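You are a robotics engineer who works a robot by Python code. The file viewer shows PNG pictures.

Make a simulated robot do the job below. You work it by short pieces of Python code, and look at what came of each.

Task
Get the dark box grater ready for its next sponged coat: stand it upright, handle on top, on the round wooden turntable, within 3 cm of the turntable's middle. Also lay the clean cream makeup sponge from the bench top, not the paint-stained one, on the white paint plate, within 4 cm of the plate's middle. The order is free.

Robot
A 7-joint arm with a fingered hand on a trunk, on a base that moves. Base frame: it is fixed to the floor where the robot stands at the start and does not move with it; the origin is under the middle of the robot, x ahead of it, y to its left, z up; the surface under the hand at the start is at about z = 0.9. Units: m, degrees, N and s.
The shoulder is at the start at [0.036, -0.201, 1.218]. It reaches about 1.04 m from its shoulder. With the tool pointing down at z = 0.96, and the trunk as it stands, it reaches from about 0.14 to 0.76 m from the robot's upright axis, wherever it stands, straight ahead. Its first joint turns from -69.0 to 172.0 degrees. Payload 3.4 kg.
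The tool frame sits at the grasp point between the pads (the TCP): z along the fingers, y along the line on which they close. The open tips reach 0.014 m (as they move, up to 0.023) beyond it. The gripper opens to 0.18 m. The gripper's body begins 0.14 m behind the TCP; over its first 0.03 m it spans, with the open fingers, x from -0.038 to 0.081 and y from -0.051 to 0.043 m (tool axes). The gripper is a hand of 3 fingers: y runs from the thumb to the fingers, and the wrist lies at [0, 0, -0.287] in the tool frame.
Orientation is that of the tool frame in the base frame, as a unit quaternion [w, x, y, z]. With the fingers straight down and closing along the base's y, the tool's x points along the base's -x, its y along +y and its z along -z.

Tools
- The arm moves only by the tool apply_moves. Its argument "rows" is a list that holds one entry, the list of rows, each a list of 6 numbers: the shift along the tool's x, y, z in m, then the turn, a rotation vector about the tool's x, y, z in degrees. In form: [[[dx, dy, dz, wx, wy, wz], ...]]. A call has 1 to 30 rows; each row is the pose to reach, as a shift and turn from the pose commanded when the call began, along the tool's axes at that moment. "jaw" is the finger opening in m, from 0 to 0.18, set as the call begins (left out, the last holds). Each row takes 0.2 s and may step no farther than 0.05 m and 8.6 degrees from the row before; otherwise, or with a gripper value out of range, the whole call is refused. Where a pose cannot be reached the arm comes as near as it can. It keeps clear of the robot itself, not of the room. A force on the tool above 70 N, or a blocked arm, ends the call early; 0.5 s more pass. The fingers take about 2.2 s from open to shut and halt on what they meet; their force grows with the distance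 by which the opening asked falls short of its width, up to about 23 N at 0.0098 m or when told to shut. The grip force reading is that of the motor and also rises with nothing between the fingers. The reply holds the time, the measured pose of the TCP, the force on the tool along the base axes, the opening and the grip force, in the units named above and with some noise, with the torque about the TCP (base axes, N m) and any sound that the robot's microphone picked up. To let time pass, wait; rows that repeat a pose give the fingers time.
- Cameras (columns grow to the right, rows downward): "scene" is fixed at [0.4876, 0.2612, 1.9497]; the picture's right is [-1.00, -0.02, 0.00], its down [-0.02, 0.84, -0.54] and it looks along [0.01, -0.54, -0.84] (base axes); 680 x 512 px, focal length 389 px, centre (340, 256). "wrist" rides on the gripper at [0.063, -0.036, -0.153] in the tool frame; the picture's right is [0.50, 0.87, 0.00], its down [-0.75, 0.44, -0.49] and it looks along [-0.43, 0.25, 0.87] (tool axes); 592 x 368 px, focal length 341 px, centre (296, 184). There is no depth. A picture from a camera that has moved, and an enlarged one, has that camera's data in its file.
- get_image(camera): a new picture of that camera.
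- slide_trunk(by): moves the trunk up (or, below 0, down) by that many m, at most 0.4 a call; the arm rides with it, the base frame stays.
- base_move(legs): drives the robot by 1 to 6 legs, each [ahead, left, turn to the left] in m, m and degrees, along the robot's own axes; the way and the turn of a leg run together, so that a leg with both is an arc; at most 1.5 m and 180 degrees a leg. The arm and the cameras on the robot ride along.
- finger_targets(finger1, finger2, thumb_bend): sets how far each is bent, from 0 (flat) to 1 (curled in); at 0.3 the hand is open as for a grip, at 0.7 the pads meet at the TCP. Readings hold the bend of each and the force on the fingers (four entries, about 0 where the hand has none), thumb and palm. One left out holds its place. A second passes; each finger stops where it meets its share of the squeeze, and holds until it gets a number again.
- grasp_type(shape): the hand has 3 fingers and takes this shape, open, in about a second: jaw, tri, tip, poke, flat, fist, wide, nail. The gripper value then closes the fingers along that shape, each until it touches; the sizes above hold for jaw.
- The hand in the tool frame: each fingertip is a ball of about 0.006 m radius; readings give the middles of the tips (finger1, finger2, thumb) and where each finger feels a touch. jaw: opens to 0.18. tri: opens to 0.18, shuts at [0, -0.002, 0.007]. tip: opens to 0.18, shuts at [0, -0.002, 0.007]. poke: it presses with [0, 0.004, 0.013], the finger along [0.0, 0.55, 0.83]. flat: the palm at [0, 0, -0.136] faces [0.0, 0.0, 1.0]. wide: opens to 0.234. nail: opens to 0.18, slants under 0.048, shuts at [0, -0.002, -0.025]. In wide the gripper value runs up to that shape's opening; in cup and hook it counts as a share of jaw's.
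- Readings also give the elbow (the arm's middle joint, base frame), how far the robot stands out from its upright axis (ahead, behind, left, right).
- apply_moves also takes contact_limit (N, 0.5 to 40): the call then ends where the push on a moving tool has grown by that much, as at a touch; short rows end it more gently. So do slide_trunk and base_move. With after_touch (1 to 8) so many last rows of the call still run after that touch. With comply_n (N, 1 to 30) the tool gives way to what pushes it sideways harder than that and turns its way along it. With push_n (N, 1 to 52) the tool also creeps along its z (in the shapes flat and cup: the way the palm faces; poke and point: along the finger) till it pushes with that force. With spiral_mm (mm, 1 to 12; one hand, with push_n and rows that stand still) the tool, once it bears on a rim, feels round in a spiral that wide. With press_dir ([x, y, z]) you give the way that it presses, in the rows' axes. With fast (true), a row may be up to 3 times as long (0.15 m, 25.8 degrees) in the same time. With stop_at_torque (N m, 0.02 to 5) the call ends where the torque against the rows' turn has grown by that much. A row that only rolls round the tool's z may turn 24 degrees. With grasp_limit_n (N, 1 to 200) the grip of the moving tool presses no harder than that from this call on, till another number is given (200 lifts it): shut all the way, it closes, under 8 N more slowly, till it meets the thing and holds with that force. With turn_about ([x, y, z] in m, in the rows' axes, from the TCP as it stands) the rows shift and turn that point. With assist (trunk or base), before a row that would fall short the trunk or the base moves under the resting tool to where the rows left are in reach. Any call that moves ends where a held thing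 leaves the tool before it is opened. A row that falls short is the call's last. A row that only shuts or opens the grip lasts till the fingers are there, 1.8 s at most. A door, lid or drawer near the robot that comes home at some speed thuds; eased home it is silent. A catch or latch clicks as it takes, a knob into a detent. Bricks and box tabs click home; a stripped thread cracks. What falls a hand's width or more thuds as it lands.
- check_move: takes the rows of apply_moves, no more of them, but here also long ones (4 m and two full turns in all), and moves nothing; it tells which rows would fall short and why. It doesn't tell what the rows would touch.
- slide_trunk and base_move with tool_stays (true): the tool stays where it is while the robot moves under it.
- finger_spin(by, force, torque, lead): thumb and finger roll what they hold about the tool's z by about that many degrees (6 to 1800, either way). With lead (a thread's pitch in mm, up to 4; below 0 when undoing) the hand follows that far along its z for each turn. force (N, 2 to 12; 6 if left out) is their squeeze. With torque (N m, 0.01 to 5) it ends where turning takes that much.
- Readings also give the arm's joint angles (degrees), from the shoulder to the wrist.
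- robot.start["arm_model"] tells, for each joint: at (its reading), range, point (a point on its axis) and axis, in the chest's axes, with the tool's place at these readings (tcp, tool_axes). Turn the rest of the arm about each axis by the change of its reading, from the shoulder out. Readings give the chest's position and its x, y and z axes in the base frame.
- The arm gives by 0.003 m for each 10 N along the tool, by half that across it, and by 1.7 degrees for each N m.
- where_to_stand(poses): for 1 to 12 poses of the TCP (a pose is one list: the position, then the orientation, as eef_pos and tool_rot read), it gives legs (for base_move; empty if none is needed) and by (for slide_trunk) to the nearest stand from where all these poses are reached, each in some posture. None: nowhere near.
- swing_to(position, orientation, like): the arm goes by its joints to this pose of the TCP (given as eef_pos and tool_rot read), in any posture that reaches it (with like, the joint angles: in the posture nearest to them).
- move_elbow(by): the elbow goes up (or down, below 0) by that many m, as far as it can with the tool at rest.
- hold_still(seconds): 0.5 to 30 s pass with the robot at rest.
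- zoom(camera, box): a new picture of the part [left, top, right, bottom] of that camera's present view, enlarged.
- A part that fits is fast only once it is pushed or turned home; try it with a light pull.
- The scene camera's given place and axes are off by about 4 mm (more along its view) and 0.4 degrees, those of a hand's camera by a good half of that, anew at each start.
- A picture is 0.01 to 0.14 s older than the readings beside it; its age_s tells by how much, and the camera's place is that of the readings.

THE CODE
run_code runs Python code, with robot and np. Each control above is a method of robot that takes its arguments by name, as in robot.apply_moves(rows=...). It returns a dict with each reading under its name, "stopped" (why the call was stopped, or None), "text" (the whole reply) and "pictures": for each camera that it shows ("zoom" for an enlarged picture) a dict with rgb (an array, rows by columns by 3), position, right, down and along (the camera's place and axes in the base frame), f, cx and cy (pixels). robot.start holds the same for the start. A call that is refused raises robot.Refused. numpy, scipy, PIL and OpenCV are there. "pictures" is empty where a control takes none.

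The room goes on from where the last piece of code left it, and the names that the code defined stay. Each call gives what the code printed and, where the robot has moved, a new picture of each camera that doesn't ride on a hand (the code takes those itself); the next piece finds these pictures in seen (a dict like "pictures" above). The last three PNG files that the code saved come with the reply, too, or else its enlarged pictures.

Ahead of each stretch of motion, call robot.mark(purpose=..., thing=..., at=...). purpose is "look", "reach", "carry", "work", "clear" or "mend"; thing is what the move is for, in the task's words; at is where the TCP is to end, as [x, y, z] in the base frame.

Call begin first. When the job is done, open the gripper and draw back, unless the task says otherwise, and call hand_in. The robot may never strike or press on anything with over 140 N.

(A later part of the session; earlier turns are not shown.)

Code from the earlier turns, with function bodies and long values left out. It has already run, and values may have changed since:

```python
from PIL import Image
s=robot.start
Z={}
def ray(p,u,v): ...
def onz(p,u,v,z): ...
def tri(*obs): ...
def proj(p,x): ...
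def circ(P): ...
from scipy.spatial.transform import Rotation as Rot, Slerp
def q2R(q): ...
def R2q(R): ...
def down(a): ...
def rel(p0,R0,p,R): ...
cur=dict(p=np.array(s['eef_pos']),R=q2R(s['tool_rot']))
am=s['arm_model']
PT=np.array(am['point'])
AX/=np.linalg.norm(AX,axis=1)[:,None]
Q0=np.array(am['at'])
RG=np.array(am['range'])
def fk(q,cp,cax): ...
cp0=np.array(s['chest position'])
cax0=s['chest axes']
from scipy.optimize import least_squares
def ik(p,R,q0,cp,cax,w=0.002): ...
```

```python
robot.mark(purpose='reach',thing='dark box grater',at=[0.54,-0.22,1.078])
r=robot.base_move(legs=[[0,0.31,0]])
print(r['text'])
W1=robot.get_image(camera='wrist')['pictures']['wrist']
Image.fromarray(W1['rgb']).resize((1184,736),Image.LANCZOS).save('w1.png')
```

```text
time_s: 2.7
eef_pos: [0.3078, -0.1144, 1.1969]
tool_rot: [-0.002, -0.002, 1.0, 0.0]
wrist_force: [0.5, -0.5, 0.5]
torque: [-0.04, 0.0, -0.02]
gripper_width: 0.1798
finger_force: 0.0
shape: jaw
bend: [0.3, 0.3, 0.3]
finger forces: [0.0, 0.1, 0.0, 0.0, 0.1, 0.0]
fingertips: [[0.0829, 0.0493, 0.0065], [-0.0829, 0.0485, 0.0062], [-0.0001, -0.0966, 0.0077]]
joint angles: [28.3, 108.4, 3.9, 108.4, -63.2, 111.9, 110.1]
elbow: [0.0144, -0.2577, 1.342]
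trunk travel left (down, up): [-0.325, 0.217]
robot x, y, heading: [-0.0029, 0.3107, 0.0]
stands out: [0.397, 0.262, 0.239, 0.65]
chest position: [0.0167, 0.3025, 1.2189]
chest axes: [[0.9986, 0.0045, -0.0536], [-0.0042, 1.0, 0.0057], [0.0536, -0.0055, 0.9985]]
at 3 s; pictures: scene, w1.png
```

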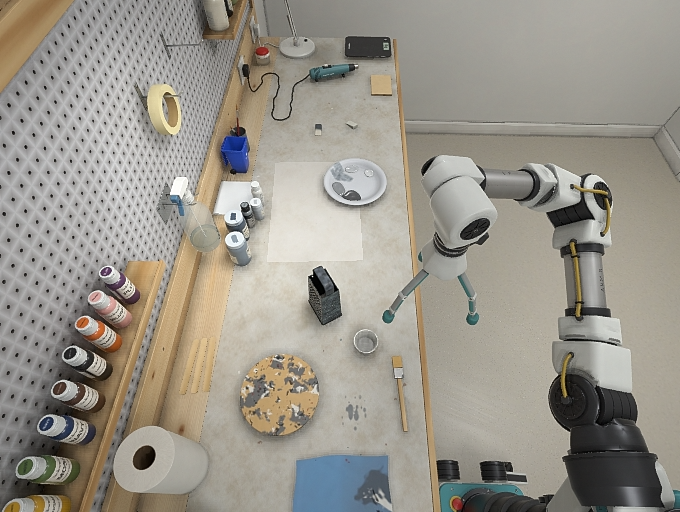

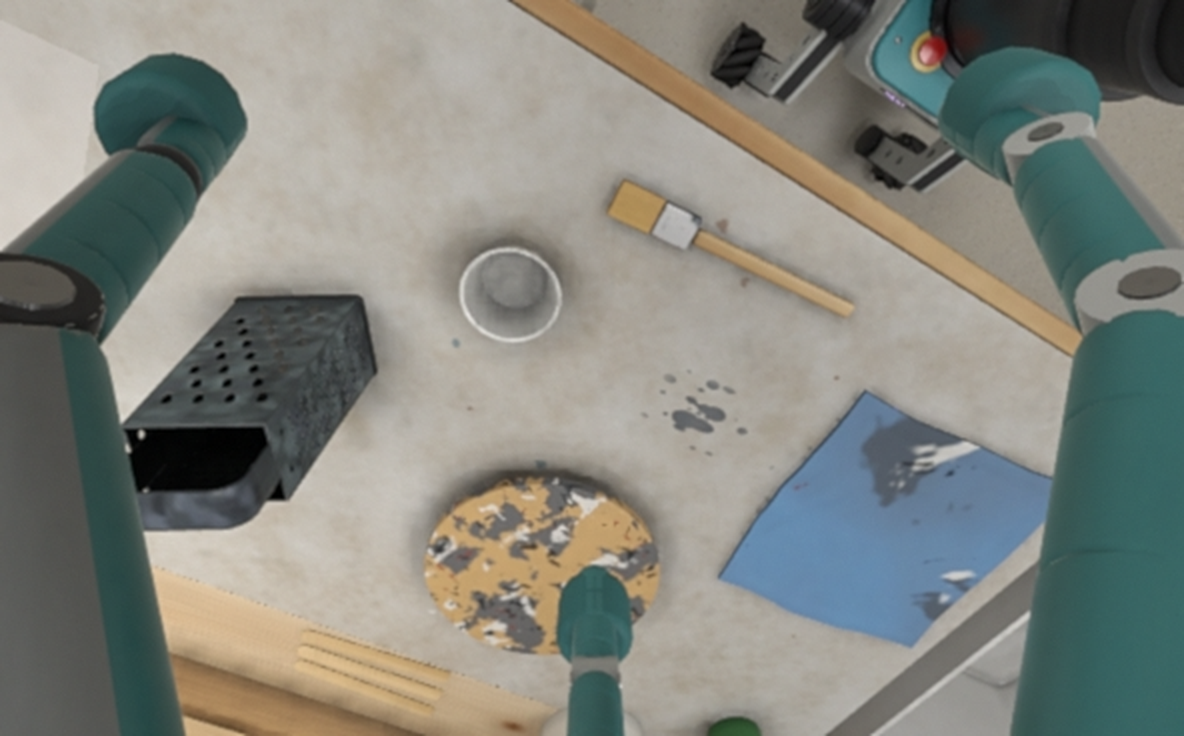

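```python
print('bar',[onz(W1,u/2,v/2,0.9).round(3) for u,v in [(830,735),(1035,570)]])
print('tt W1',circ([onz(W1,u/2,v/2,0.932) for u,v in [(424,565),(445,515),(540,484),(640,525),(660,575),(470,636),(540,654)]]))
print('rim W1',[onz(W1,u/2,v/2,1.055).round(4) for u,v in [(266,427),(287,499)]])
def setcur(r):
    cur['p']=np.array(r['eef_pos']);cur['R']=q2R(r['tool_rot'])
setcur(r)
def show(r,keys=('stopped','time_s','eef_pos','tool_rot','wrist_force','torque','gripper_width','finger_force','bend','finger forces','fingertips','joint angles')):
    for k in keys: print(k,r.get(k))
    for l in r['text'].split('\n'):
        if any(w in l.lower() for w in('sound','touch','short','heard','stop')): print('>>',l)
from scipy.interpolate import CubicSpline
def path(pts,R1,step=0.035,dang=7.0,rot_end=1.0,nmin=3):
    """smooth path: Bezier through control points, eased; returns rows and end pose"""
    P=np.array([cur['p']]+[np.array(p,float) for p in pts])
    from math import comb
    t=np.linspace(0,1,400);n=len(P)-1
    C=sum(comb(n,i)*((1-t)**(n-i)*t**i)[:,None]*P[i] for i in range(n+1))
    L=np.r_[0,np.cumsum(np.linalg.norm(np.diff(C,axis=0),axis=1))]
    rv=(cur['R'].inv()*R1).as_rotvec();ang=np.degrees(np.linalg.norm(rv))
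    N=int(max(nmin,np.ceil(L[-1]/step*1.3),np.ceil(ang/dang*1.3/rot_end)))
    u=np.arange(1,N+1)/N;e=0.4*u+0.6*(3*u**2-2*u**3)
    rows=[]
    for ei in e:
        p=np.array([np.interp(ei*L[-1],L,C[:,k]) for k in range(3)])
        rows.append(rel(cur['p'],cur['R'],p,cur['R']*Rot.from_rotvec(rv*min(1,ei/rot_end))))
    return rows
def go(pts,R1,kw={},**k):
    rows=path(pts,R1,**k)
    c=robot.check_move(rows=[rows])['text']
    if not c.startswith('every row'):
        print(c);raise RuntimeError('not in reach')
    r=robot.apply_moves(rows=[rows],**kw)
    if r['stopped'] is None and np.linalg.norm(np.array(r['eef_pos'])-pts[-1])<0.01:
        cur['p']=np.array(pts[-1],float);cur['R']=R1
    else: setcur(r)
    print(len(rows),'rows');show(r);return r
r=go([[0.50,-0.205,1.19],[0.539,-0.219,1.135]],down(121),kw=dict(jaw=0.075),step=0.04)
W2=robot.get_image(camera='wrist')['pictures']['wrist']
Image.fromarray(W2['rgb']).resize((1184,736),Image.LANCZOS).save('w2.png')
Z['g2']=robot.zoom(camera='scene',box=[265,215,385,335])['pictures']['zoom'];Image.fromarray(Z['g2']['rgb']).save('g2.png')
```

```text
bar [array([0.729, 0.433, 0.9  ]), array([0.443, 0.434, 0.9  ])]
tt W1 (array([0.6439, 0.0336]), np.float64(0.1), array([-0.0009,  0.0012, -0.0006, -0.0004,  0.0006,  0.0005, -0.0005]))
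rim W1 [array([ 0.5031, -0.1961,  1.055 ]), array([ 0.5447, -0.1715,  1.055 ])]
11 rows
stopped None
time_s 6.2
eef_pos [0.5343, -0.219, 1.1397]
tool_rot [0.0, 0.491, 0.871, -0.001]
wrist_force [-0.2, -0.7, -0.2]
torque [-0.04, -0.01, -0.01]
gripper_width 0.0757
finger_force 0.1
bend [0.53, 0.53, 0.53]
finger forces [0.0, 0.0, 0.0, 0.0, 0.0, 0.0]
fingertips [[0.0381, 0.0218, 0.0072], [-0.0383, 0.0219, 0.0077], [-0.0002, -0.0445, 0.0076]]
joint angles [-21.7, 132.1, 5.7, 67.8, -46.1, 84.5, 136.4]
at 6 s; pictures: scene, w2.png, g2.png
```

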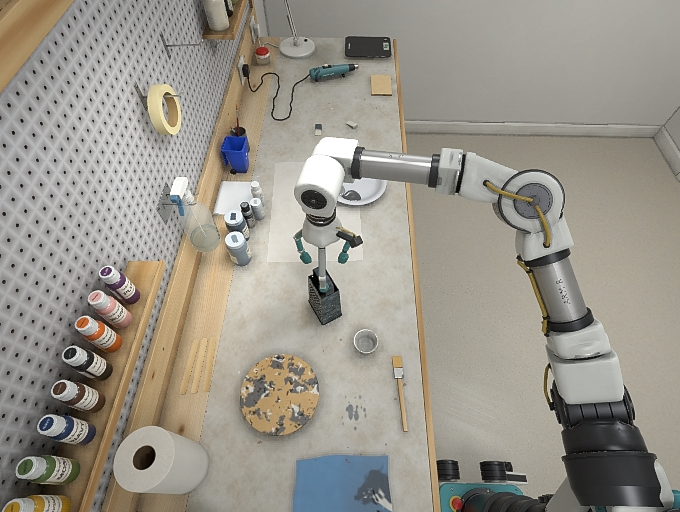

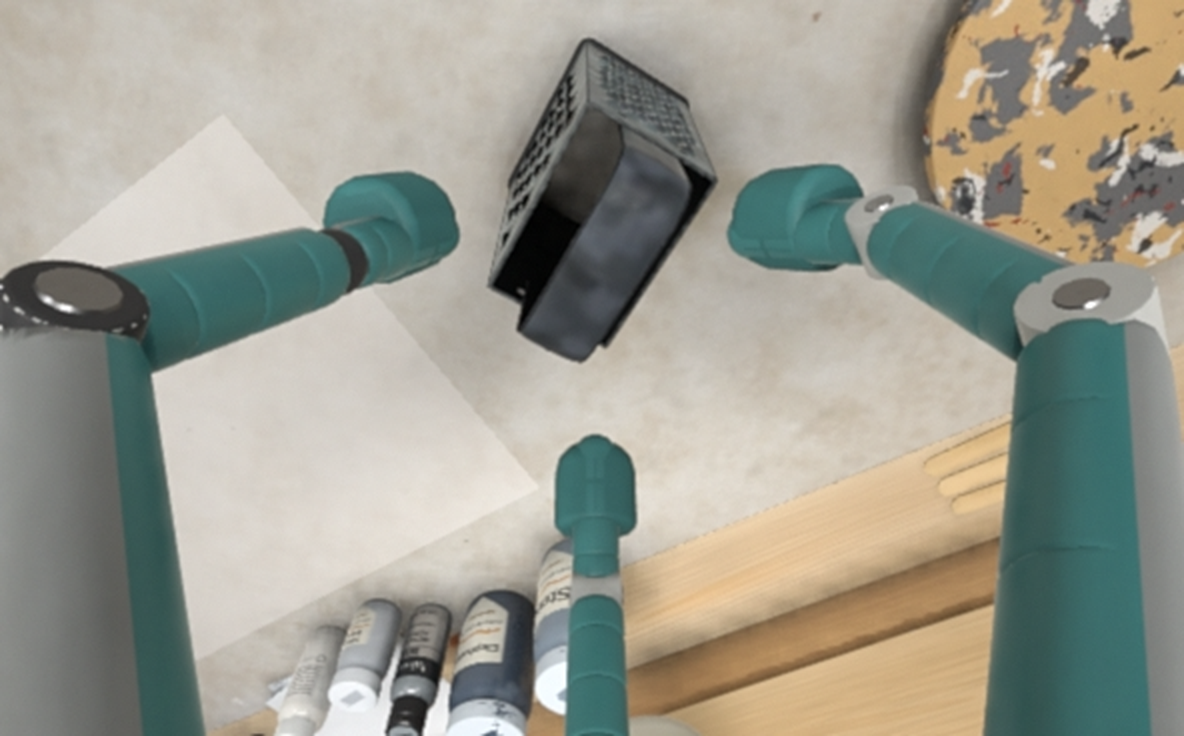

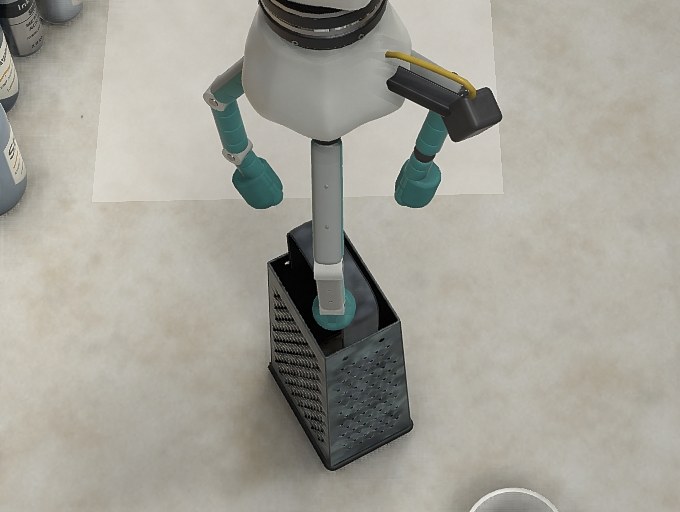

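```python
r=robot.zoom(camera='wrist',box=[200,10,400,200]);Z['w2']=r['pictures']['zoom'];Image.fromarray(Z['w2']['rgb']).resize((1184,736),Image.LANCZOS).save('w2z.png')
print(r['text'])
print({k:v for k,v in W2.items() if k!='rgb'})
print('rim W2',[onz(W2,u/2,v/2,1.055).round(4) for u,v in [(587,104),(717,180),(488,287),(607,347)]])
print('tri',tri((W2,587/2,104/2),(W1,133,213.5),(Z['wg'],374,229)),tri((W2,717/2,90),(W1,143.5,249.5)),tri((W2,244,143.5),(Z['wg'],221,230)))
for z in (1.085,1.09,1.095):
    print(z,[onz(W2,u/2,v/2,z).round(4) for u,v in [(600,200),(540,295),(665,232),(610,325)]])
```

```text
1.94 times; it has an f, cx and cy of its own
{'position': array([ 0.4706, -0.1826,  1.2912]), 'right': array([ 0.4825,  0.8759, -0.0021]), 'down': array([ 0.7627, -0.419 ,  0.4928]), 'along': array([ 0.4307, -0.2394, -0.8701]), 'f': 341.2, 'cx': 296.0, 'cy': 184.0, 'age_s': 0.015}
rim W2 [array([ 0.5   , -0.2012,  1.055 ]), array([ 0.5431, -0.174 ,  1.055 ]), array([ 0.5384, -0.2648,  1.055 ]), array([ 0.5821, -0.2379,  1.055 ])]
tri (array([ 0.4997, -0.1983,  1.0558]), [0.0029, 0.0032, 0.0023]) (array([ 0.5429, -0.1727,  1.0564]), [0.0014, 0.0014]) (array([ 0.5371, -0.2638,  1.0551]), [0.0015, 0.0015])
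1.085 [array([ 0.5223, -0.2088,  1.085 ]), array([ 0.5404, -0.241 ,  1.085 ]), array([ 0.5409, -0.1958,  1.085 ]), array([ 0.5611, -0.226 ,  1.085 ])]
1.09 [array([ 0.521 , -0.2082,  1.09  ]), array([ 0.5387, -0.2396,  1.09  ]), array([ 0.5392, -0.1955,  1.09  ]), array([ 0.5589, -0.225 ,  1.09  ])]
1.095 [array([ 0.5198, -0.2075,  1.095 ]), array([ 0.537 , -0.2382,  1.095 ]), array([ 0.5375, -0.1952,  1.095 ]), array([ 0.5567, -0.2239,  1.095 ])]
at 6 s; pictures: w2z.png
```

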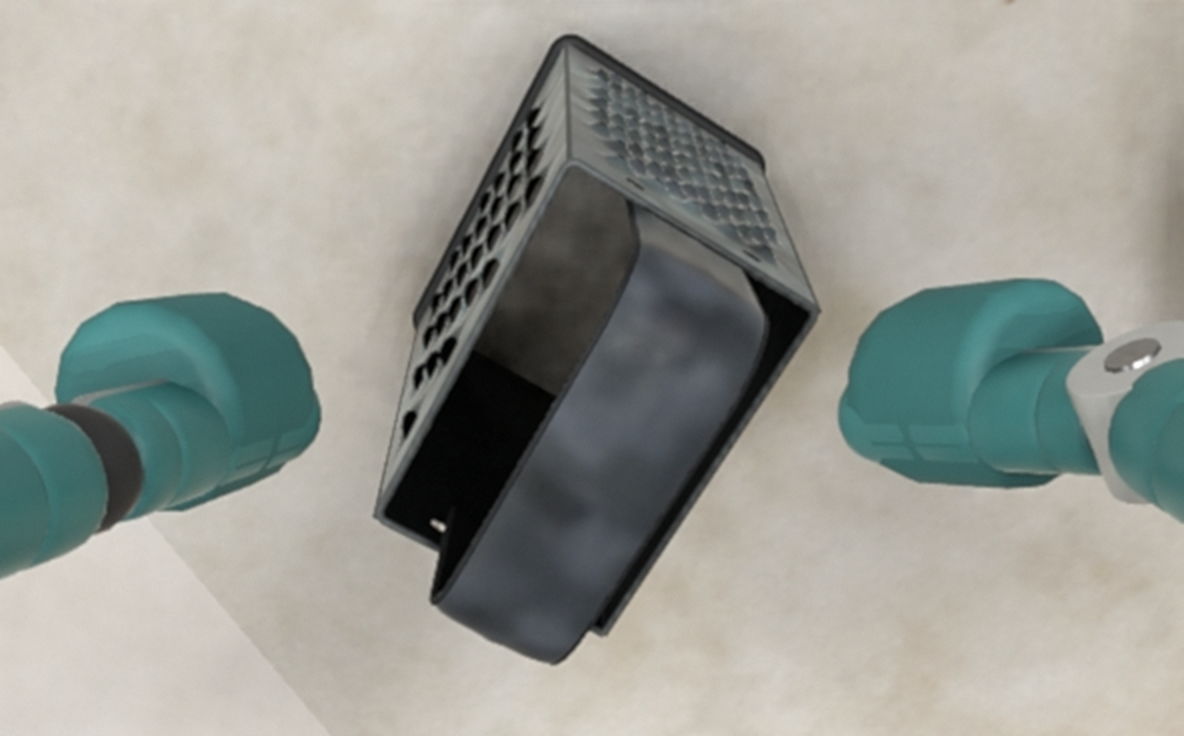

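```python
cur['p']=np.array([0.5343,-0.2187,1.139]);cur['R']=down(121)
robot.mark(purpose='reach',thing='dark box grater',at=[0.547,-0.216,1.083])
r=go([[0.547,-0.216,1.125],[0.547,-0.216,1.11],[0.547,-0.216,1.083]],down(121),step=0.018)
W3=robot.get_image(camera='wrist')['pictures']['wrist']
Image.fromarray(W3['rgb']).resize((1184,736),Image.LANCZOS).save('w3.png')
if r['stopped'] is None and np.linalg.norm(r['wrist_force'])<4 and np.linalg.norm(np.array(r['eef_pos'])-[0.547,-0.216,1.083])<0.004:
    r=robot.apply_moves(rows=[[[0]*6]],jaw=0.0,grasp_limit_n=16);print(r['text'])
    W4=robot.get_image(camera='wrist')['pictures']['wrist']
    Image.fromarray(W4['rgb']).resize((1184,736),Image.LANCZOS).save('w4.png')
Z['g3']=robot.zoom(camera='scene',box=[265,215,385,335])['pictures']['zoom'];Image.fromarray(Z['g3']['rgb']).save('g3.png')
```

```text
5 rows
stopped None
time_s 7.8
eef_pos [0.5485, -0.2165, 1.0821]
tool_rot [0.0, 0.491, 0.871, -0.001]
wrist_force [-0.2, -0.4, -0.6]
torque [-0.03, -0.01, -0.01]
gripper_width 0.0757
finger_force 0.0
bend [0.53, 0.53, 0.53]
finger forces [0.1, 0.1, 0.1, 0.1, 0.0, 0.0]
fingertips [[0.0381, 0.0218, 0.0072], [-0.0383, 0.0219, 0.0077], [-0.0002, -0.0445, 0.0076]]
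joint angles [-27.0, 130.3, 7.3, 69.5, -47.5, 78.9, 137.9]
time_s: 11.1
eef_pos: [0.5484, -0.2167, 1.082]
tool_rot: [0.0, 0.491, 0.871, -0.001]
wrist_force: [-0.1, -0.4, -0.3]
mean force: [-0.08, -0.12, -0.1]
torque: [-0.01, -0.02, 0.01]
gripper_width: 0.0001
finger_force: 15.7
shape: jaw
bend: [0.7, 0.7, 0.7]
finger forces: [0.0, 0.0, 0.1, 0.0, 0.0, 0.1]
fingertips: [[0.0039, 0.0039, 0.0071], [-0.0041, 0.0044, 0.007], [-0.0002, -0.0017, 0.0066]]
joint angles: [-27.0, 130.3, 7.2, 69.5, -47.5, 78.9, 137.9]
elbow: [0.1931, -0.183, 1.4219]
joints allow a turn about the tool's z of: [50.0, -310.0]
trunk travel left (down, up): [-0.325, 0.217]
robot x, y, heading: [-0.0029, 0.3102, 0.0]
stands out: [0.604, 0.261, 0.24, 0.636]
chest position: [0.019, 0.3025, 1.2192]
chest axes: [[0.9985, 0.0045, -0.0548], [-0.0041, 1.0, 0.006], [0.0548, -0.0057, 0.9985]]
at 11 s; pictures: scene, w3.png, w4.png, g3.png
```

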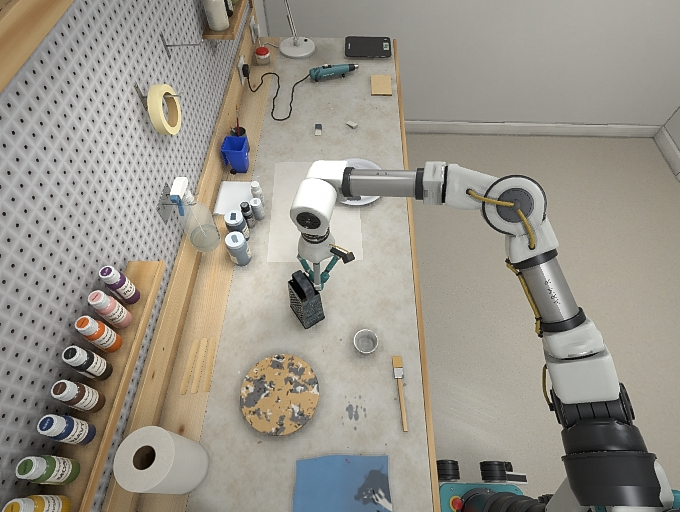

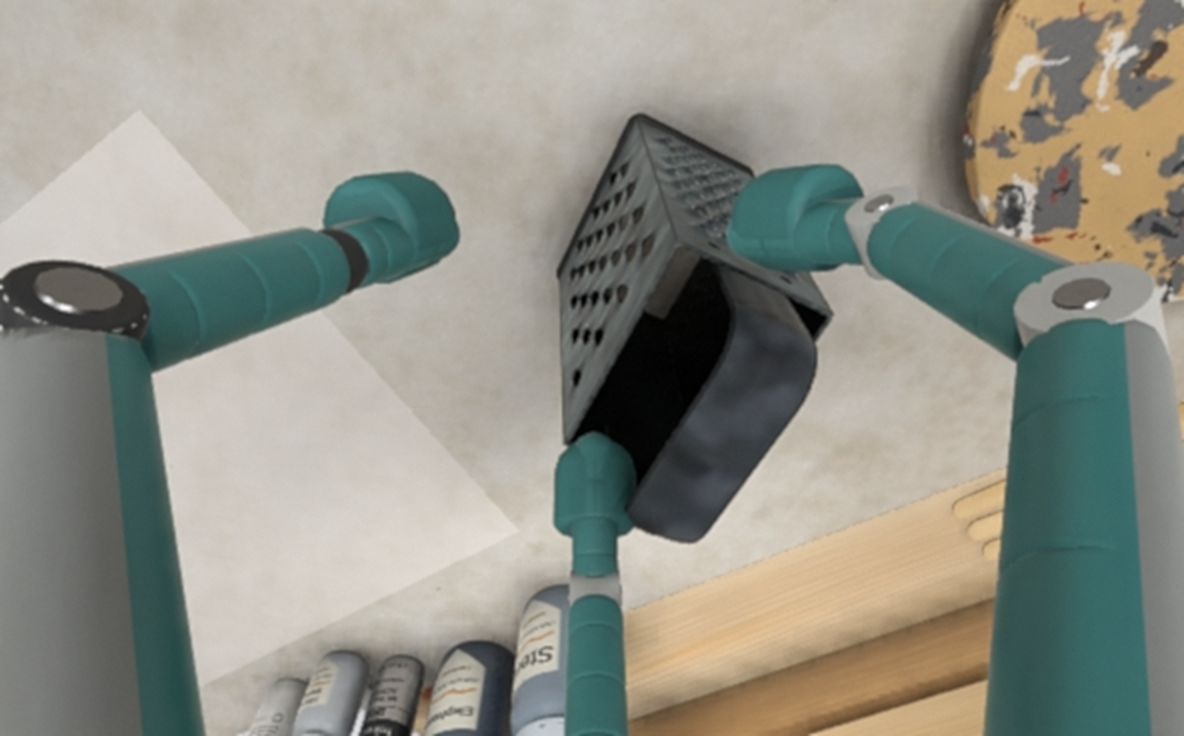

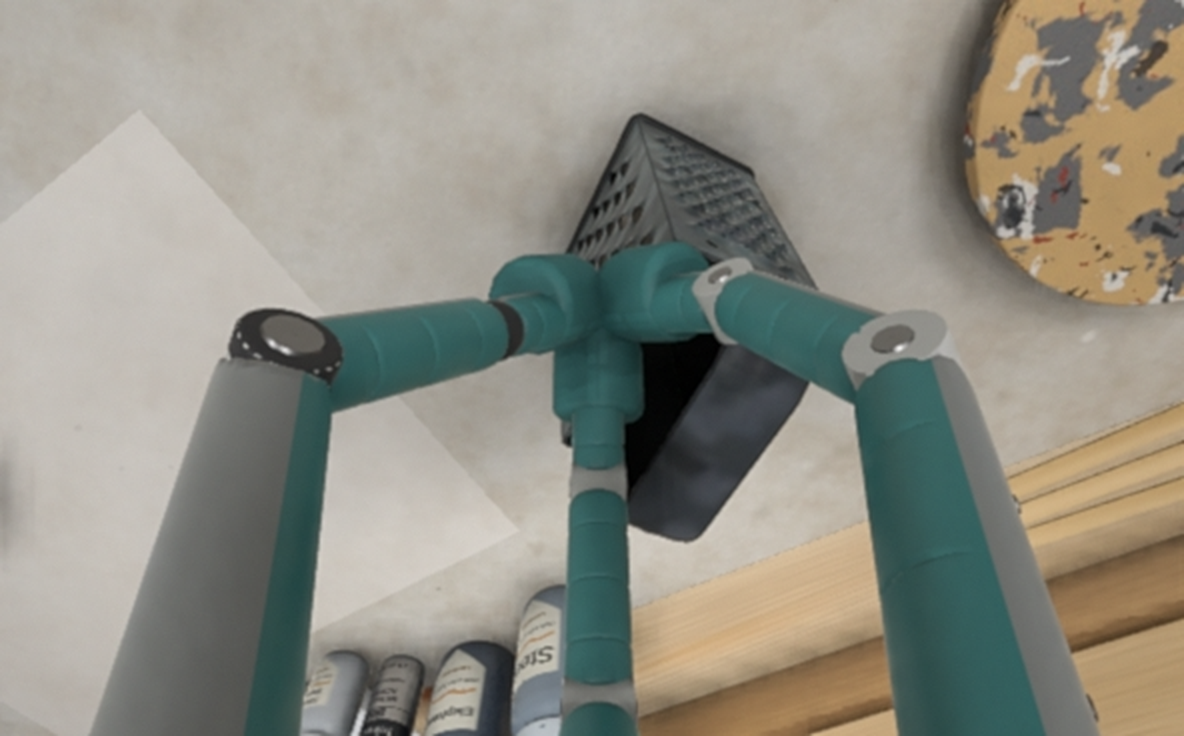

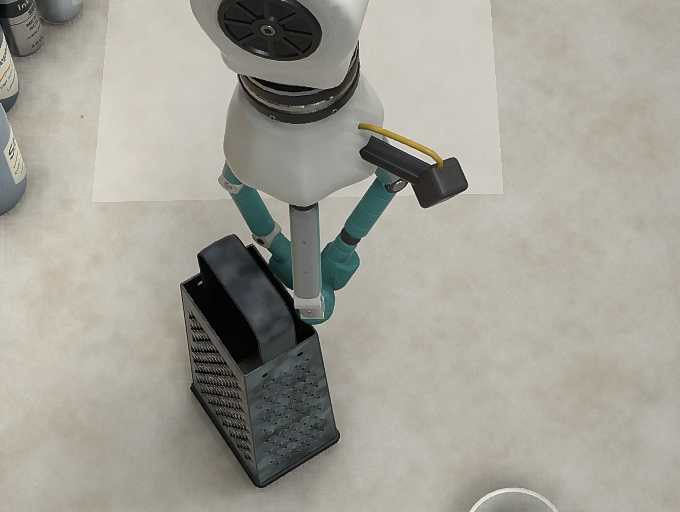

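```python
W5=robot.get_image(camera='wrist')['pictures']['wrist']
print('diff',np.abs(W5['rgb'].astype(int)-W4['rgb']).mean())
print('rim W3',[onz(W3,u/2,v/2,1.055).round(4) for u,v in [(683,240),(832,315),(566,443)]])
print('base W3',[onz(W3,u/2,v/2,0.903).round(4) for u,v in [(638,113),(752,170),(557,272)]])
print('rim scene',[onz(Z['g3'],u,v,1.055).round(4) for u,v in [(318,331),(244,376),(181,284)]])
print('base scene',[onz(Z['g3'],u,v,0.903).round(4) for u,v in [(340,438),(260,488),(190,388)]])
print('handle W3',[onz(W3,u/2,v/2,1.089).round(4) for u,v in [(712,385),(650,485),(800,400),(725,508)]])
Z['all']=robot.zoom(camera='scene',box=[200,100,440,450])['pictures']['zoom'];Image.fromarray(Z['all']['rgb']).save('all.png')
Z['g4']=robot.zoom(camera='scene',box=[265,215,385,335])['pictures']['zoom'];Image.fromarray(Z['g4']['rgb']).save('g4.png')
```

```text
diff 19.635049451625537
rim W3 [array([ 0.5489, -0.1874,  1.055 ]), array([ 0.5899, -0.1593,  1.055 ]), array([ 0.5923, -0.249 ,  1.055 ])]
base W3 [array([ 0.5393, -0.187 ,  0.903 ]), array([ 0.5885, -0.151 ,  0.903 ]), array([ 0.5886, -0.2589,  0.903 ])]
rim scene [array([ 0.5504, -0.1936,  1.055 ]), array([ 0.5927, -0.1627,  1.055 ]), array([ 0.636 , -0.2237,  1.055 ])]
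base scene [array([ 0.5419, -0.1901,  0.903 ]), array([ 0.5937, -0.1529,  0.903 ]), array([ 0.6472, -0.2247,  0.903 ])]
handle W3 [array([ 0.5737, -0.1952,  1.089 ]), array([ 0.5946, -0.2227,  1.089 ]), array([ 0.5883, -0.1777,  1.089 ]), array([ 0.6117, -0.2081,  1.089 ])]
at 11 s; pictures: all.png, g4.png
```

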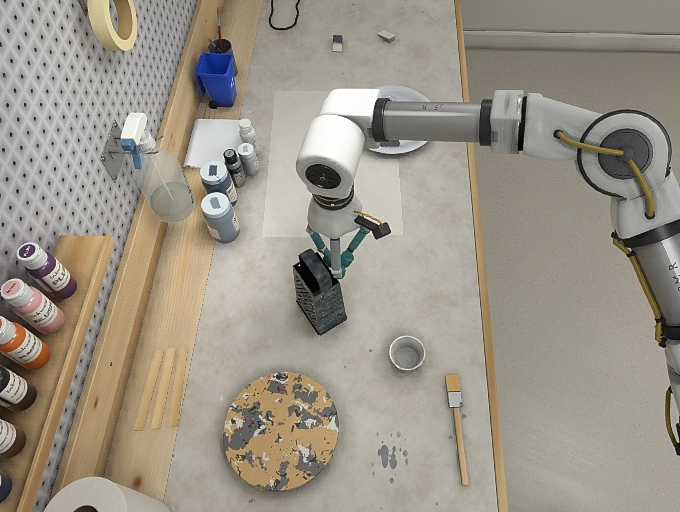

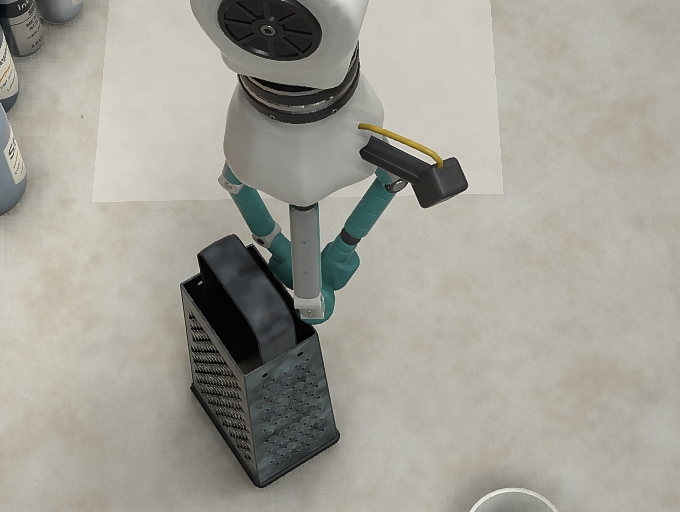

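```python
Image.fromarray(W5['rgb']).save('w5.png')
setcur(r if 'eef_pos' in r else r)  if 'eef_pos' in r else None
cur['p']=np.array([0.5484,-0.2167,1.082]);cur['R']=down(121)
robot.mark(purpose='mend',thing='dark box grater',at=[0.597,-0.201,1.083])
r=go([[0.546,-0.218,1.15],[0.565,-0.211,1.145],[0.597,-0.201,1.145],[0.597,-0.201,1.12]],down(125),kw=dict(jaw=0.08),step=0.018)
W6=robot.get_image(camera='wrist')['pictures']['wrist']
Image.fromarray(W6['rgb']).resize((1184,736),Image.LANCZOS).save('w6.png')
```

```text
8 rows
stopped None
time_s 13.2
eef_pos [0.5977, -0.2012, 1.1203]
tool_rot [-0.002, 0.462, 0.887, 0.0]
wrist_force [0.5, -0.1, -0.2]
torque [-0.01, -0.01, -0.01]
gripper_width 0.0795
finger_force 0.1
bend [0.52, 0.52, 0.52]
finger forces [0.0, 0.1, 0.0, 0.0, 0.0, 0.0]
fingertips [[0.04, 0.0227, 0.007], [-0.0404, 0.0229, 0.0073], [0.0004, -0.0455, 0.0072]]
joint angles [-35.2, 137.2, 11.2, 56.5, -40.5, 84.2, 130.3]
at 13 s; pictures: scene, w5.png, w6.png
```

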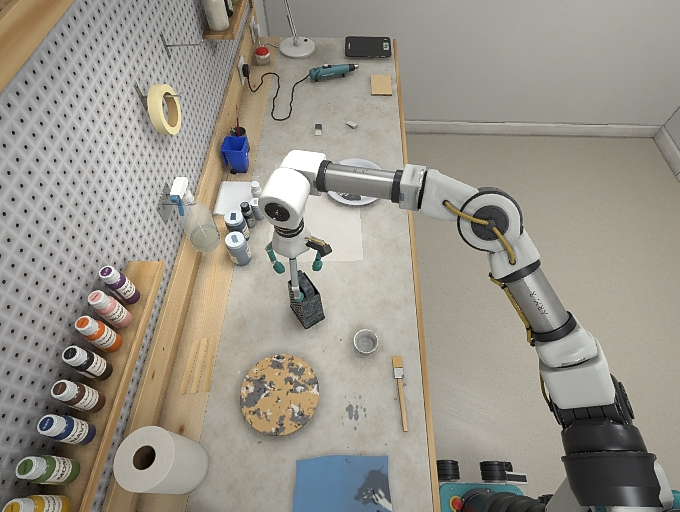

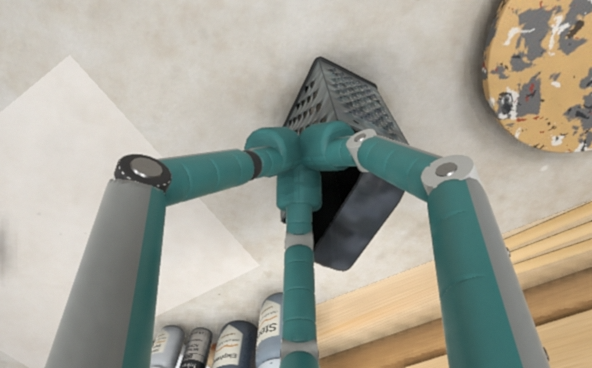

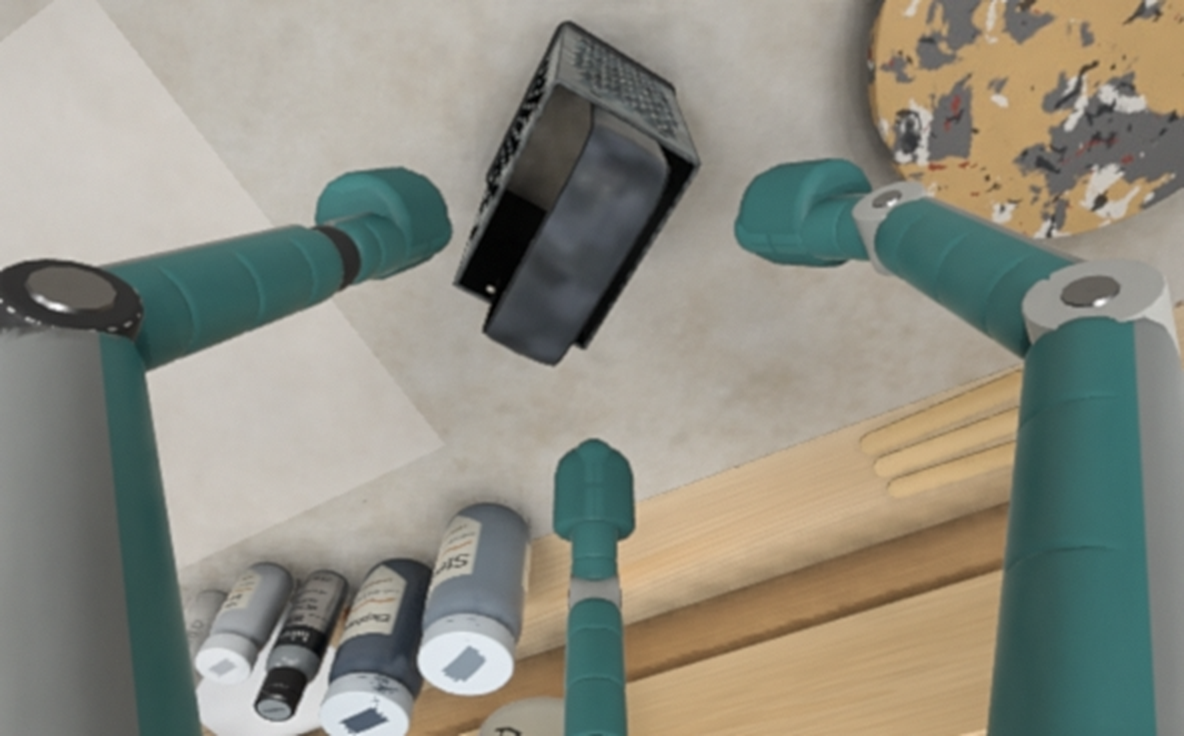

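```python
P=[onz(W6,u/2,v/2,1.055) for u,v in [(556,83),(700,164),(454,284),(585,349)]];print(np.round(P,4),np.mean(P,0))
c=np.mean(P,0)
assert np.linalg.norm(c[:2]-[0.5913,-0.205])<0.004
robot.mark(purpose='reach',thing='dark box grater',at=[0.596,-0.2012,1.083])
r=go([[0.596,-0.2012,1.083]],down(125),step=0.015)
W7=robot.get_image(camera='wrist')['pictures']['wrist']
Image.fromarray(W7['rgb']).resize((1184,736),Image.LANCZOS).save('w7.png')
print([ (2*proj(W7,p)).round() for p in P])
```

```text
[[ 0.5508 -0.1904  1.055 ]
 [ 0.5911 -0.1598  1.055 ]
 [ 0.5934 -0.2507  1.055 ]
 [ 0.6353 -0.2207  1.055 ]] [ 0.59264242 -0.2054258   1.055     ]
4 rows
stopped None
time_s 14.7
eef_pos [0.5951, -0.1989, 1.0807]
tool_rot [-0.002, 0.462, 0.887, 0.0]
wrist_force [0.8, -0.9, 0.6]
torque [0.0, 0.0, 0.05]
gripper_width 0.0795
finger_force 0.1
bend [0.52, 0.52, 0.52]
finger forces [0.1, 0.1, 0.0, 0.0, 0.0, 0.1]
fingertips [[0.04, 0.0227, 0.007], [-0.0404, 0.0229, 0.0073], [0.0004, -0.0455, 0.0072]]
joint angles [-36.2, 135.7, 10.5, 60.6, -41.3, 79.4, 131.8]
[array([547., 118.]), array([717., 211.]), array([430., 346.]), array([582., 418.])]
at 15 s; pictures: scene, w7.png
```

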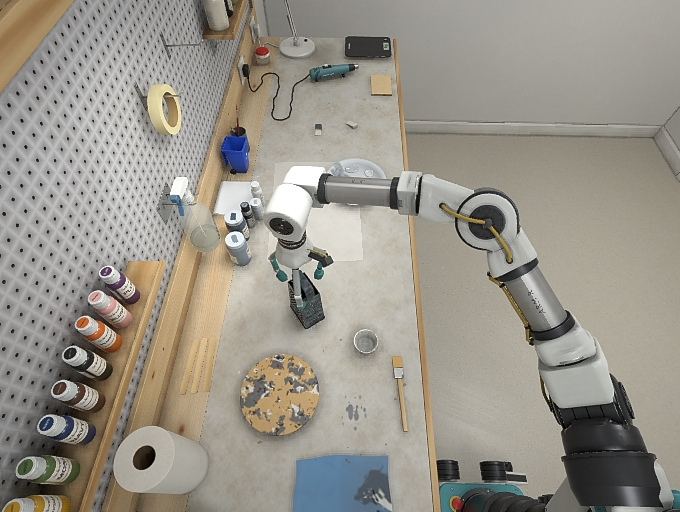

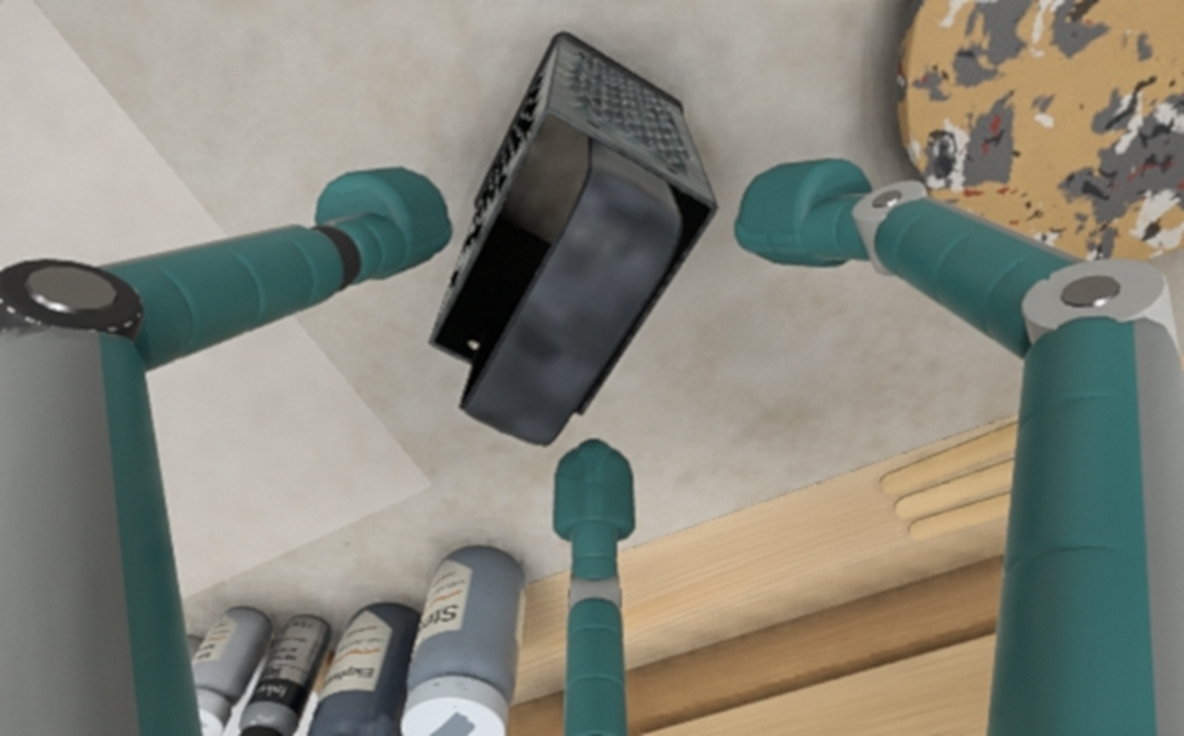

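```python
r=robot.apply_moves(rows=[[[0]*6]],jaw=0.0,grasp_limit_n=16);print(r['text'])
W8=robot.get_image(camera='wrist')['pictures']['wrist']
Image.fromarray(W8['rgb']).resize((1184,736),Image.LANCZOS).save('w8.png')
Z['g5']=robot.zoom(camera='scene',box=[255,235,355,335])['pictures']['zoom'];Image.fromarray(Z['g5']['rgb']).save('g5.png')
```

```text
time_s: 17.6
eef_pos: [0.5956, -0.1992, 1.0808]
tool_rot: [-0.002, 0.462, 0.887, 0.0]
wrist_force: [-0.5, 0.1, 0.0]
mean force: [-0.19, 0.06, 0.17]
torque: [0.03, -0.01, -0.02]
gripper_width: 0.0079
finger_force: 0.1
shape: jaw
bend: [0.69, 0.7, 0.66]
finger forces: [0.1, 1.2, 0.1, 0.1, 1.4, 0.0]
fingertips: [[0.0076, 0.0041, 0.0079], [-0.0036, 0.0032, 0.0083], [-0.0005, -0.0152, 0.0067]]
touch: [-, [-0.0091, 0.0039, -0.0035], [0.0002, -0.0176, -0.0092]]
joint angles: [-36.2, 135.7, 10.5, 60.5, -41.3, 79.5, 131.7]
elbow: [0.2377, -0.1573, 1.4147]
joints allow a turn about the tool's z of: [50.0, -310.0]
trunk travel left (down, up): [-0.325, 0.217]
robot x, y, heading: [-0.0029, 0.3102, 0.0]
stands out: [0.652, 0.26, 0.24, 0.623]
chest position: [0.0187, 0.3013, 1.2185]
chest axes: [[0.9985, 0.0045, -0.0553], [-0.0041, 1.0, 0.0059], [0.0553, -0.0056, 0.9985]]
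at 18 s; pictures: scene, w8.png, g5.png
```

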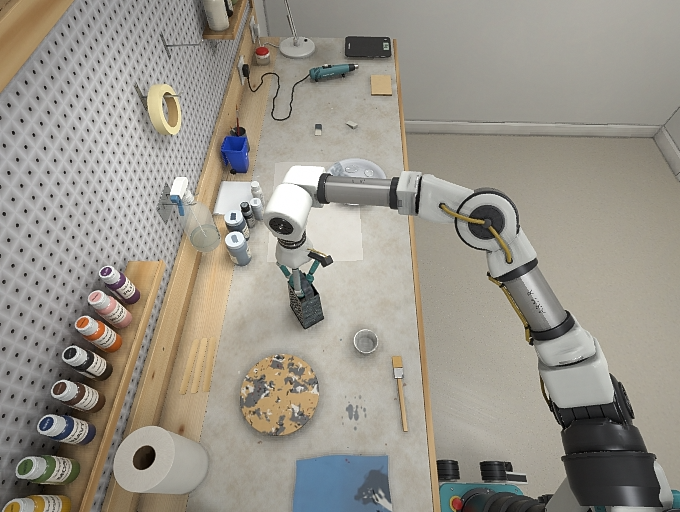

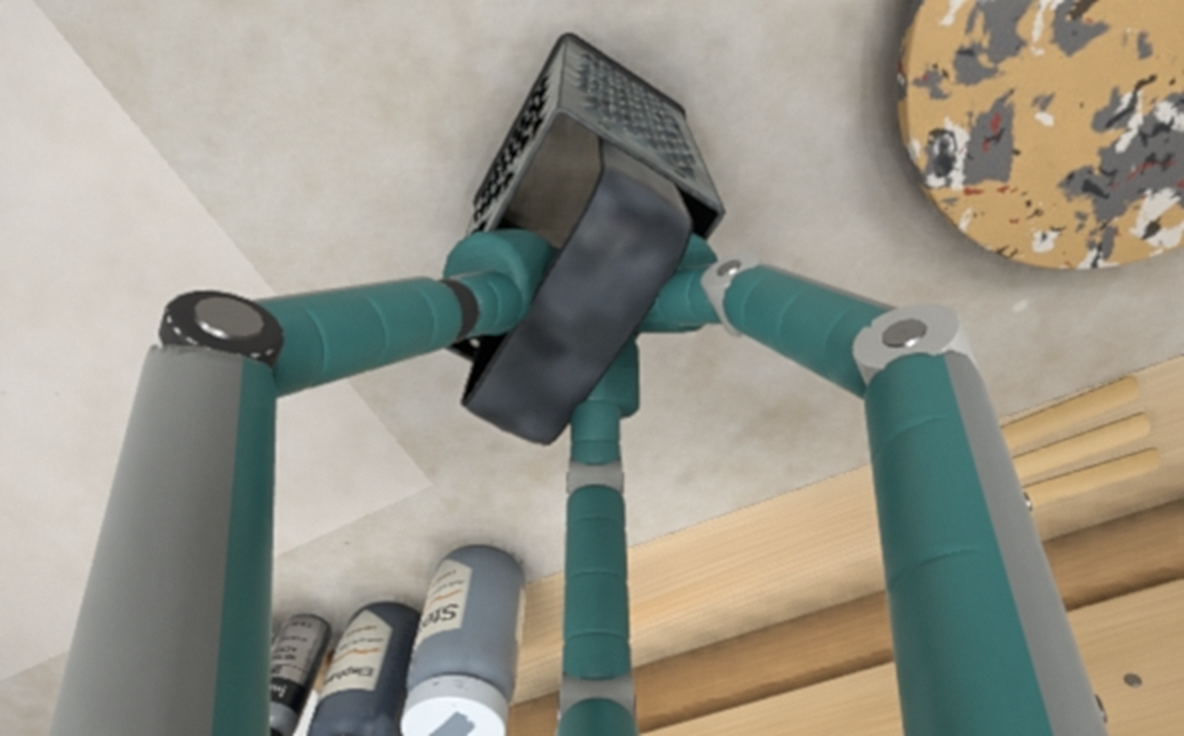

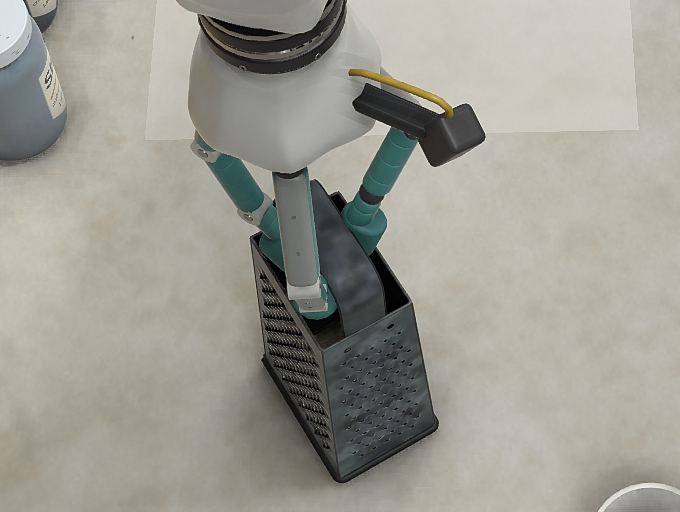

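```python
cur['p']=np.array([0.5955,-0.1995,1.081]);cur['R']=down(125)
robot.mark(purpose='carry',thing='dark box grater',at=[0.646,0.034,1.113])
r=go([[0.5955,-0.1995,1.12],[0.598,-0.19,1.148]],down(125),step=0.013)
print(r['text'])
W9=robot.get_image(camera='wrist')['pictures']['wrist']
Image.fromarray(W9['rgb']).resize((1184,736),Image.LANCZOS).save('w9.png')
Z['g6']=robot.zoom(camera='scene',box=[245,225,355,335])['pictures']['zoom'];Image.fromarray(Z['g6']['rgb']).save('g6.png')
```

```text
7 rows
stopped None
time_s 19.7
eef_pos [0.5994, -0.1909, 1.1484]
tool_rot [-0.002, 0.462, 0.887, 0.0]
wrist_force [0.0, -0.5, -1.5]
torque [0.0, -0.01, 0.01]
gripper_width 0.003
finger_force 16.3
bend [0.71, 0.71, 0.68]
finger forces [0.0, 0.0, 0.0, 0.0, 0.1, 0.0]
fingertips [[0.0025, -0.0001, 0.0065], [-0.0036, 0.0002, 0.0072], [-0.001, -0.0071, 0.0049]]
joint angles [-34.2, 138.6, 12.5, 55.0, -40.4, 87.1, 130.9]
time_s: 19.7
eef_pos: [0.5994, -0.1909, 1.1484]
tool_rot: [-0.002, 0.462, 0.887, 0.0]
wrist_force: [0.0, -0.5, -1.5]
torque: [0.0, -0.01, 0.01]
gripper_width: 0.003
finger_force: 16.3
shape: jaw
bend: [0.71, 0.71, 0.68]
finger forces: [0.0, 0.0, 0.0, 0.0, 0.1, 0.0]
fingertips: [[0.0025, -0.0001, 0.0065], [-0.0036, 0.0002, 0.0072], [-0.001, -0.0071, 0.0049]]
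joint angles: [-34.2, 138.6, 12.5, 55.0, -40.4, 87.1, 130.9]
elbow: [0.2392, -0.14, 1.4334]
joints allow a turn about the tool's z of: [50.0, -310.0]
trunk travel left (down, up): [-0.325, 0.217]
robot x, y, heading: [-0.0029, 0.3102, 0.0]
stands out: [0.654, 0.26, 0.24, 0.612]
chest position: [0.0188, 0.302, 1.2196]
chest axes: [[0.9985, 0.0044, -0.0544], [-0.0041, 1.0, 0.0058], [0.0545, -0.0056, 0.9985]]
at 20 s; pictures: scene, w9.png, g6.png
```

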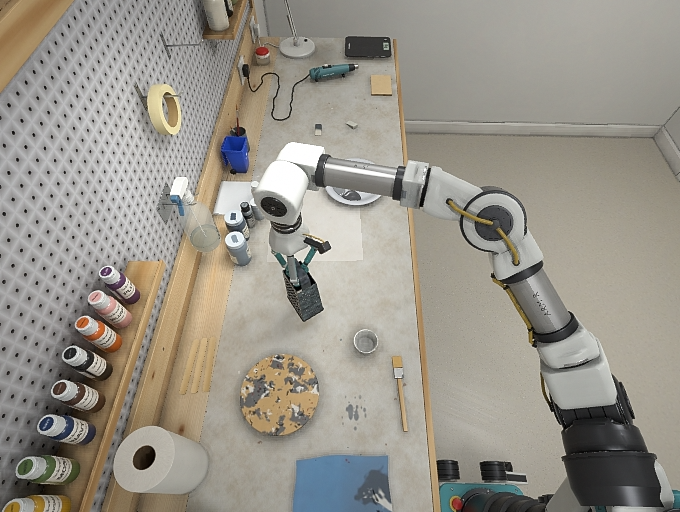

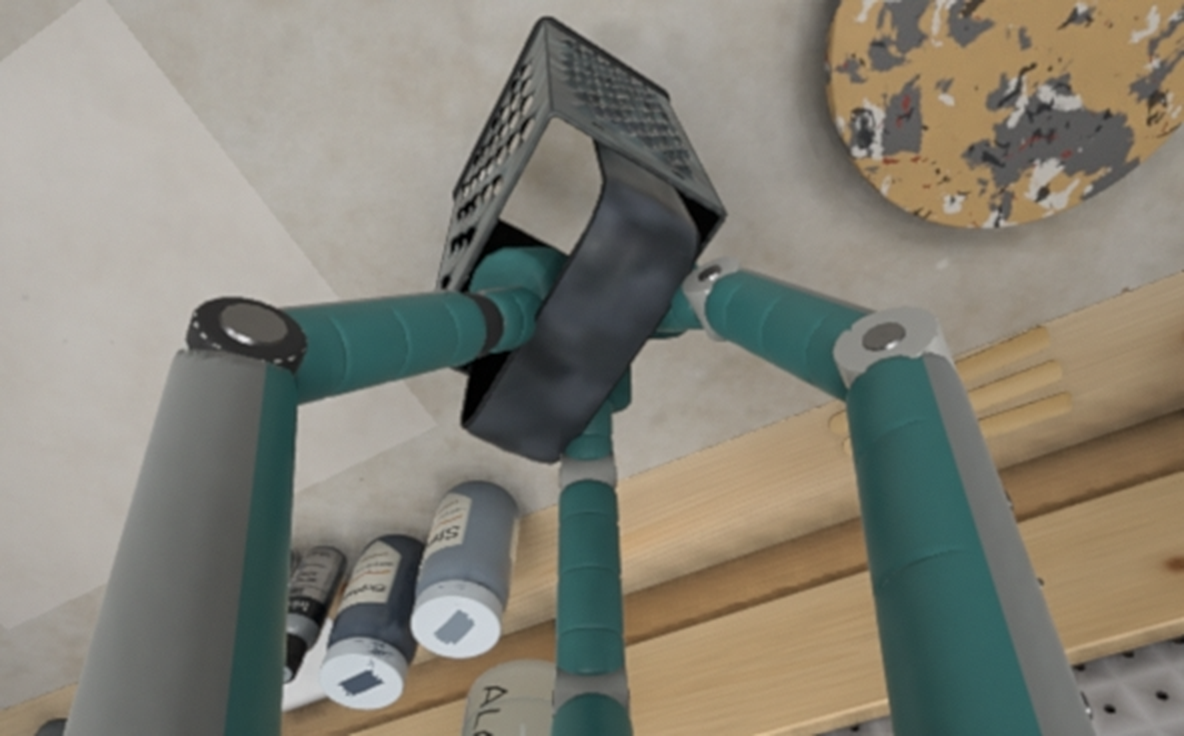

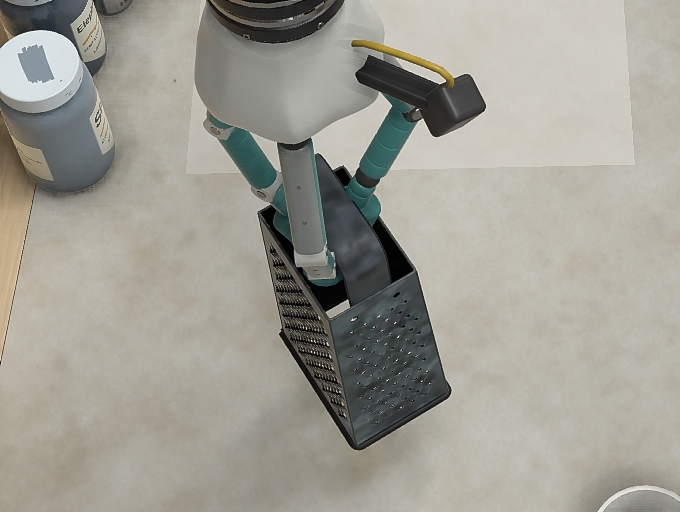

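```python
# model: x long, y short (toward +tool y is -y model), z up
def gpts(g):
    a,b,A,B=0.0372,0.0255,0.0445,0.0315
    M=np.array([[a,b,.155],[a,-b,.155],[-a,b,.155],[-a,-b,.155],[A,B,.004],[A,-B,.004],[-A,B,.004],[-A,-B,.004]])
    R=Rot.from_rotvec([g[3],g[4],0])*Rot.from_euler('z',g[5]);return R.apply(M)+g[:3],R
def gfit(obs,g0):
    f=lambda g:np.concatenate([(proj(p,gpts(g)[0][i])-np.array(uv))/p['f']*np.linalg.norm(g[:3]+[0,0,.08]-p['position'])*1000*w for p,i,uv,w in obs])
    o=least_squares(f,g0,x_scale=[.01,.01,.01,.05,.05,.05]);print('res',o.fun.round(1));g=o.x
    print('base',g[:3].round(4),'up',gpts(g)[1].apply([0,0,1]).round(3),'yaw',np.degrees(g[5]).round(1));return g
h=lambda u,v:(u/2,v/2)
g7=gfit([(W7,0,h(546,111),1),(W7,1,h(717,206),1),(W7,2,h(430,343),1),(W7,3,h(581,413),1),(W7,4,h(561,32),1),(W7,5,h(683,104),1),
 (Z['g3'],0,(318,331),.7),(Z['g3'],1,(244,376),.7),(Z['g3'],3,(181,284),.7),(Z['g3'],4,(340,438),.7),(Z['g3'],5,(260,488),.7),(Z['g3'],7,(190,388),.7)],np.array([.59,-.2,.9,0,0,2.18]))
g9=gfit([(W9,0,h(551,112),1),(W9,1,h(727,214),1),(W9,4,h(544,16),1),(W9,5,h(669,95),1),
 (Z['g6'],0,(417,272),.7),(Z['g6'],1,(329,319),.7),(Z['g6'],3,(258,213),.7),(Z['g6'],4,(451,392),.7),(Z['g6'],5,(358,450),.7),(Z['g6'],7,(278,333),.7)],np.array([.59,-.2,.97,0,0,2.18]))
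print('tt W9',circ([onz(W9,u/2,v/2,0.932) for u,v in [(828,60),(836,120),(880,188),(985,228),(1080,212),(1160,163),(838,5)]]))
```

```text
res [-0.7 -0.1 -0.2  1.4 -0.5  1.2  0.3  1.6  0.   0.9  0.3  1.9  1.1  1.9
  1.9  1.4  1.3  1.6  0.8  0.9  1.3  0.9  1.9  0.5]
base [ 0.5922 -0.2049  0.9021] up [-0.006 -0.     1.   ] yaw 126.0
res [-0.   1.2  0.5  0.8  1.8  3.4  2.2  2.6  1.1 -0.8  2.3  1.3  1.2  1.4
  2.5 -0.7  3.  -0.3  3.5  0.2]
base [ 0.5897 -0.199   0.9782] up [0.034 0.032 0.999] yaw 125.8
tt W9 (array([0.6393, 0.0374]), np.float64(0.1061), array([ 0.0009,  0.0012, -0.0003, -0.0012,  0.0007,  0.0001, -0.0014]))
at 20 s; pictures: none, as the robot has not moved
```

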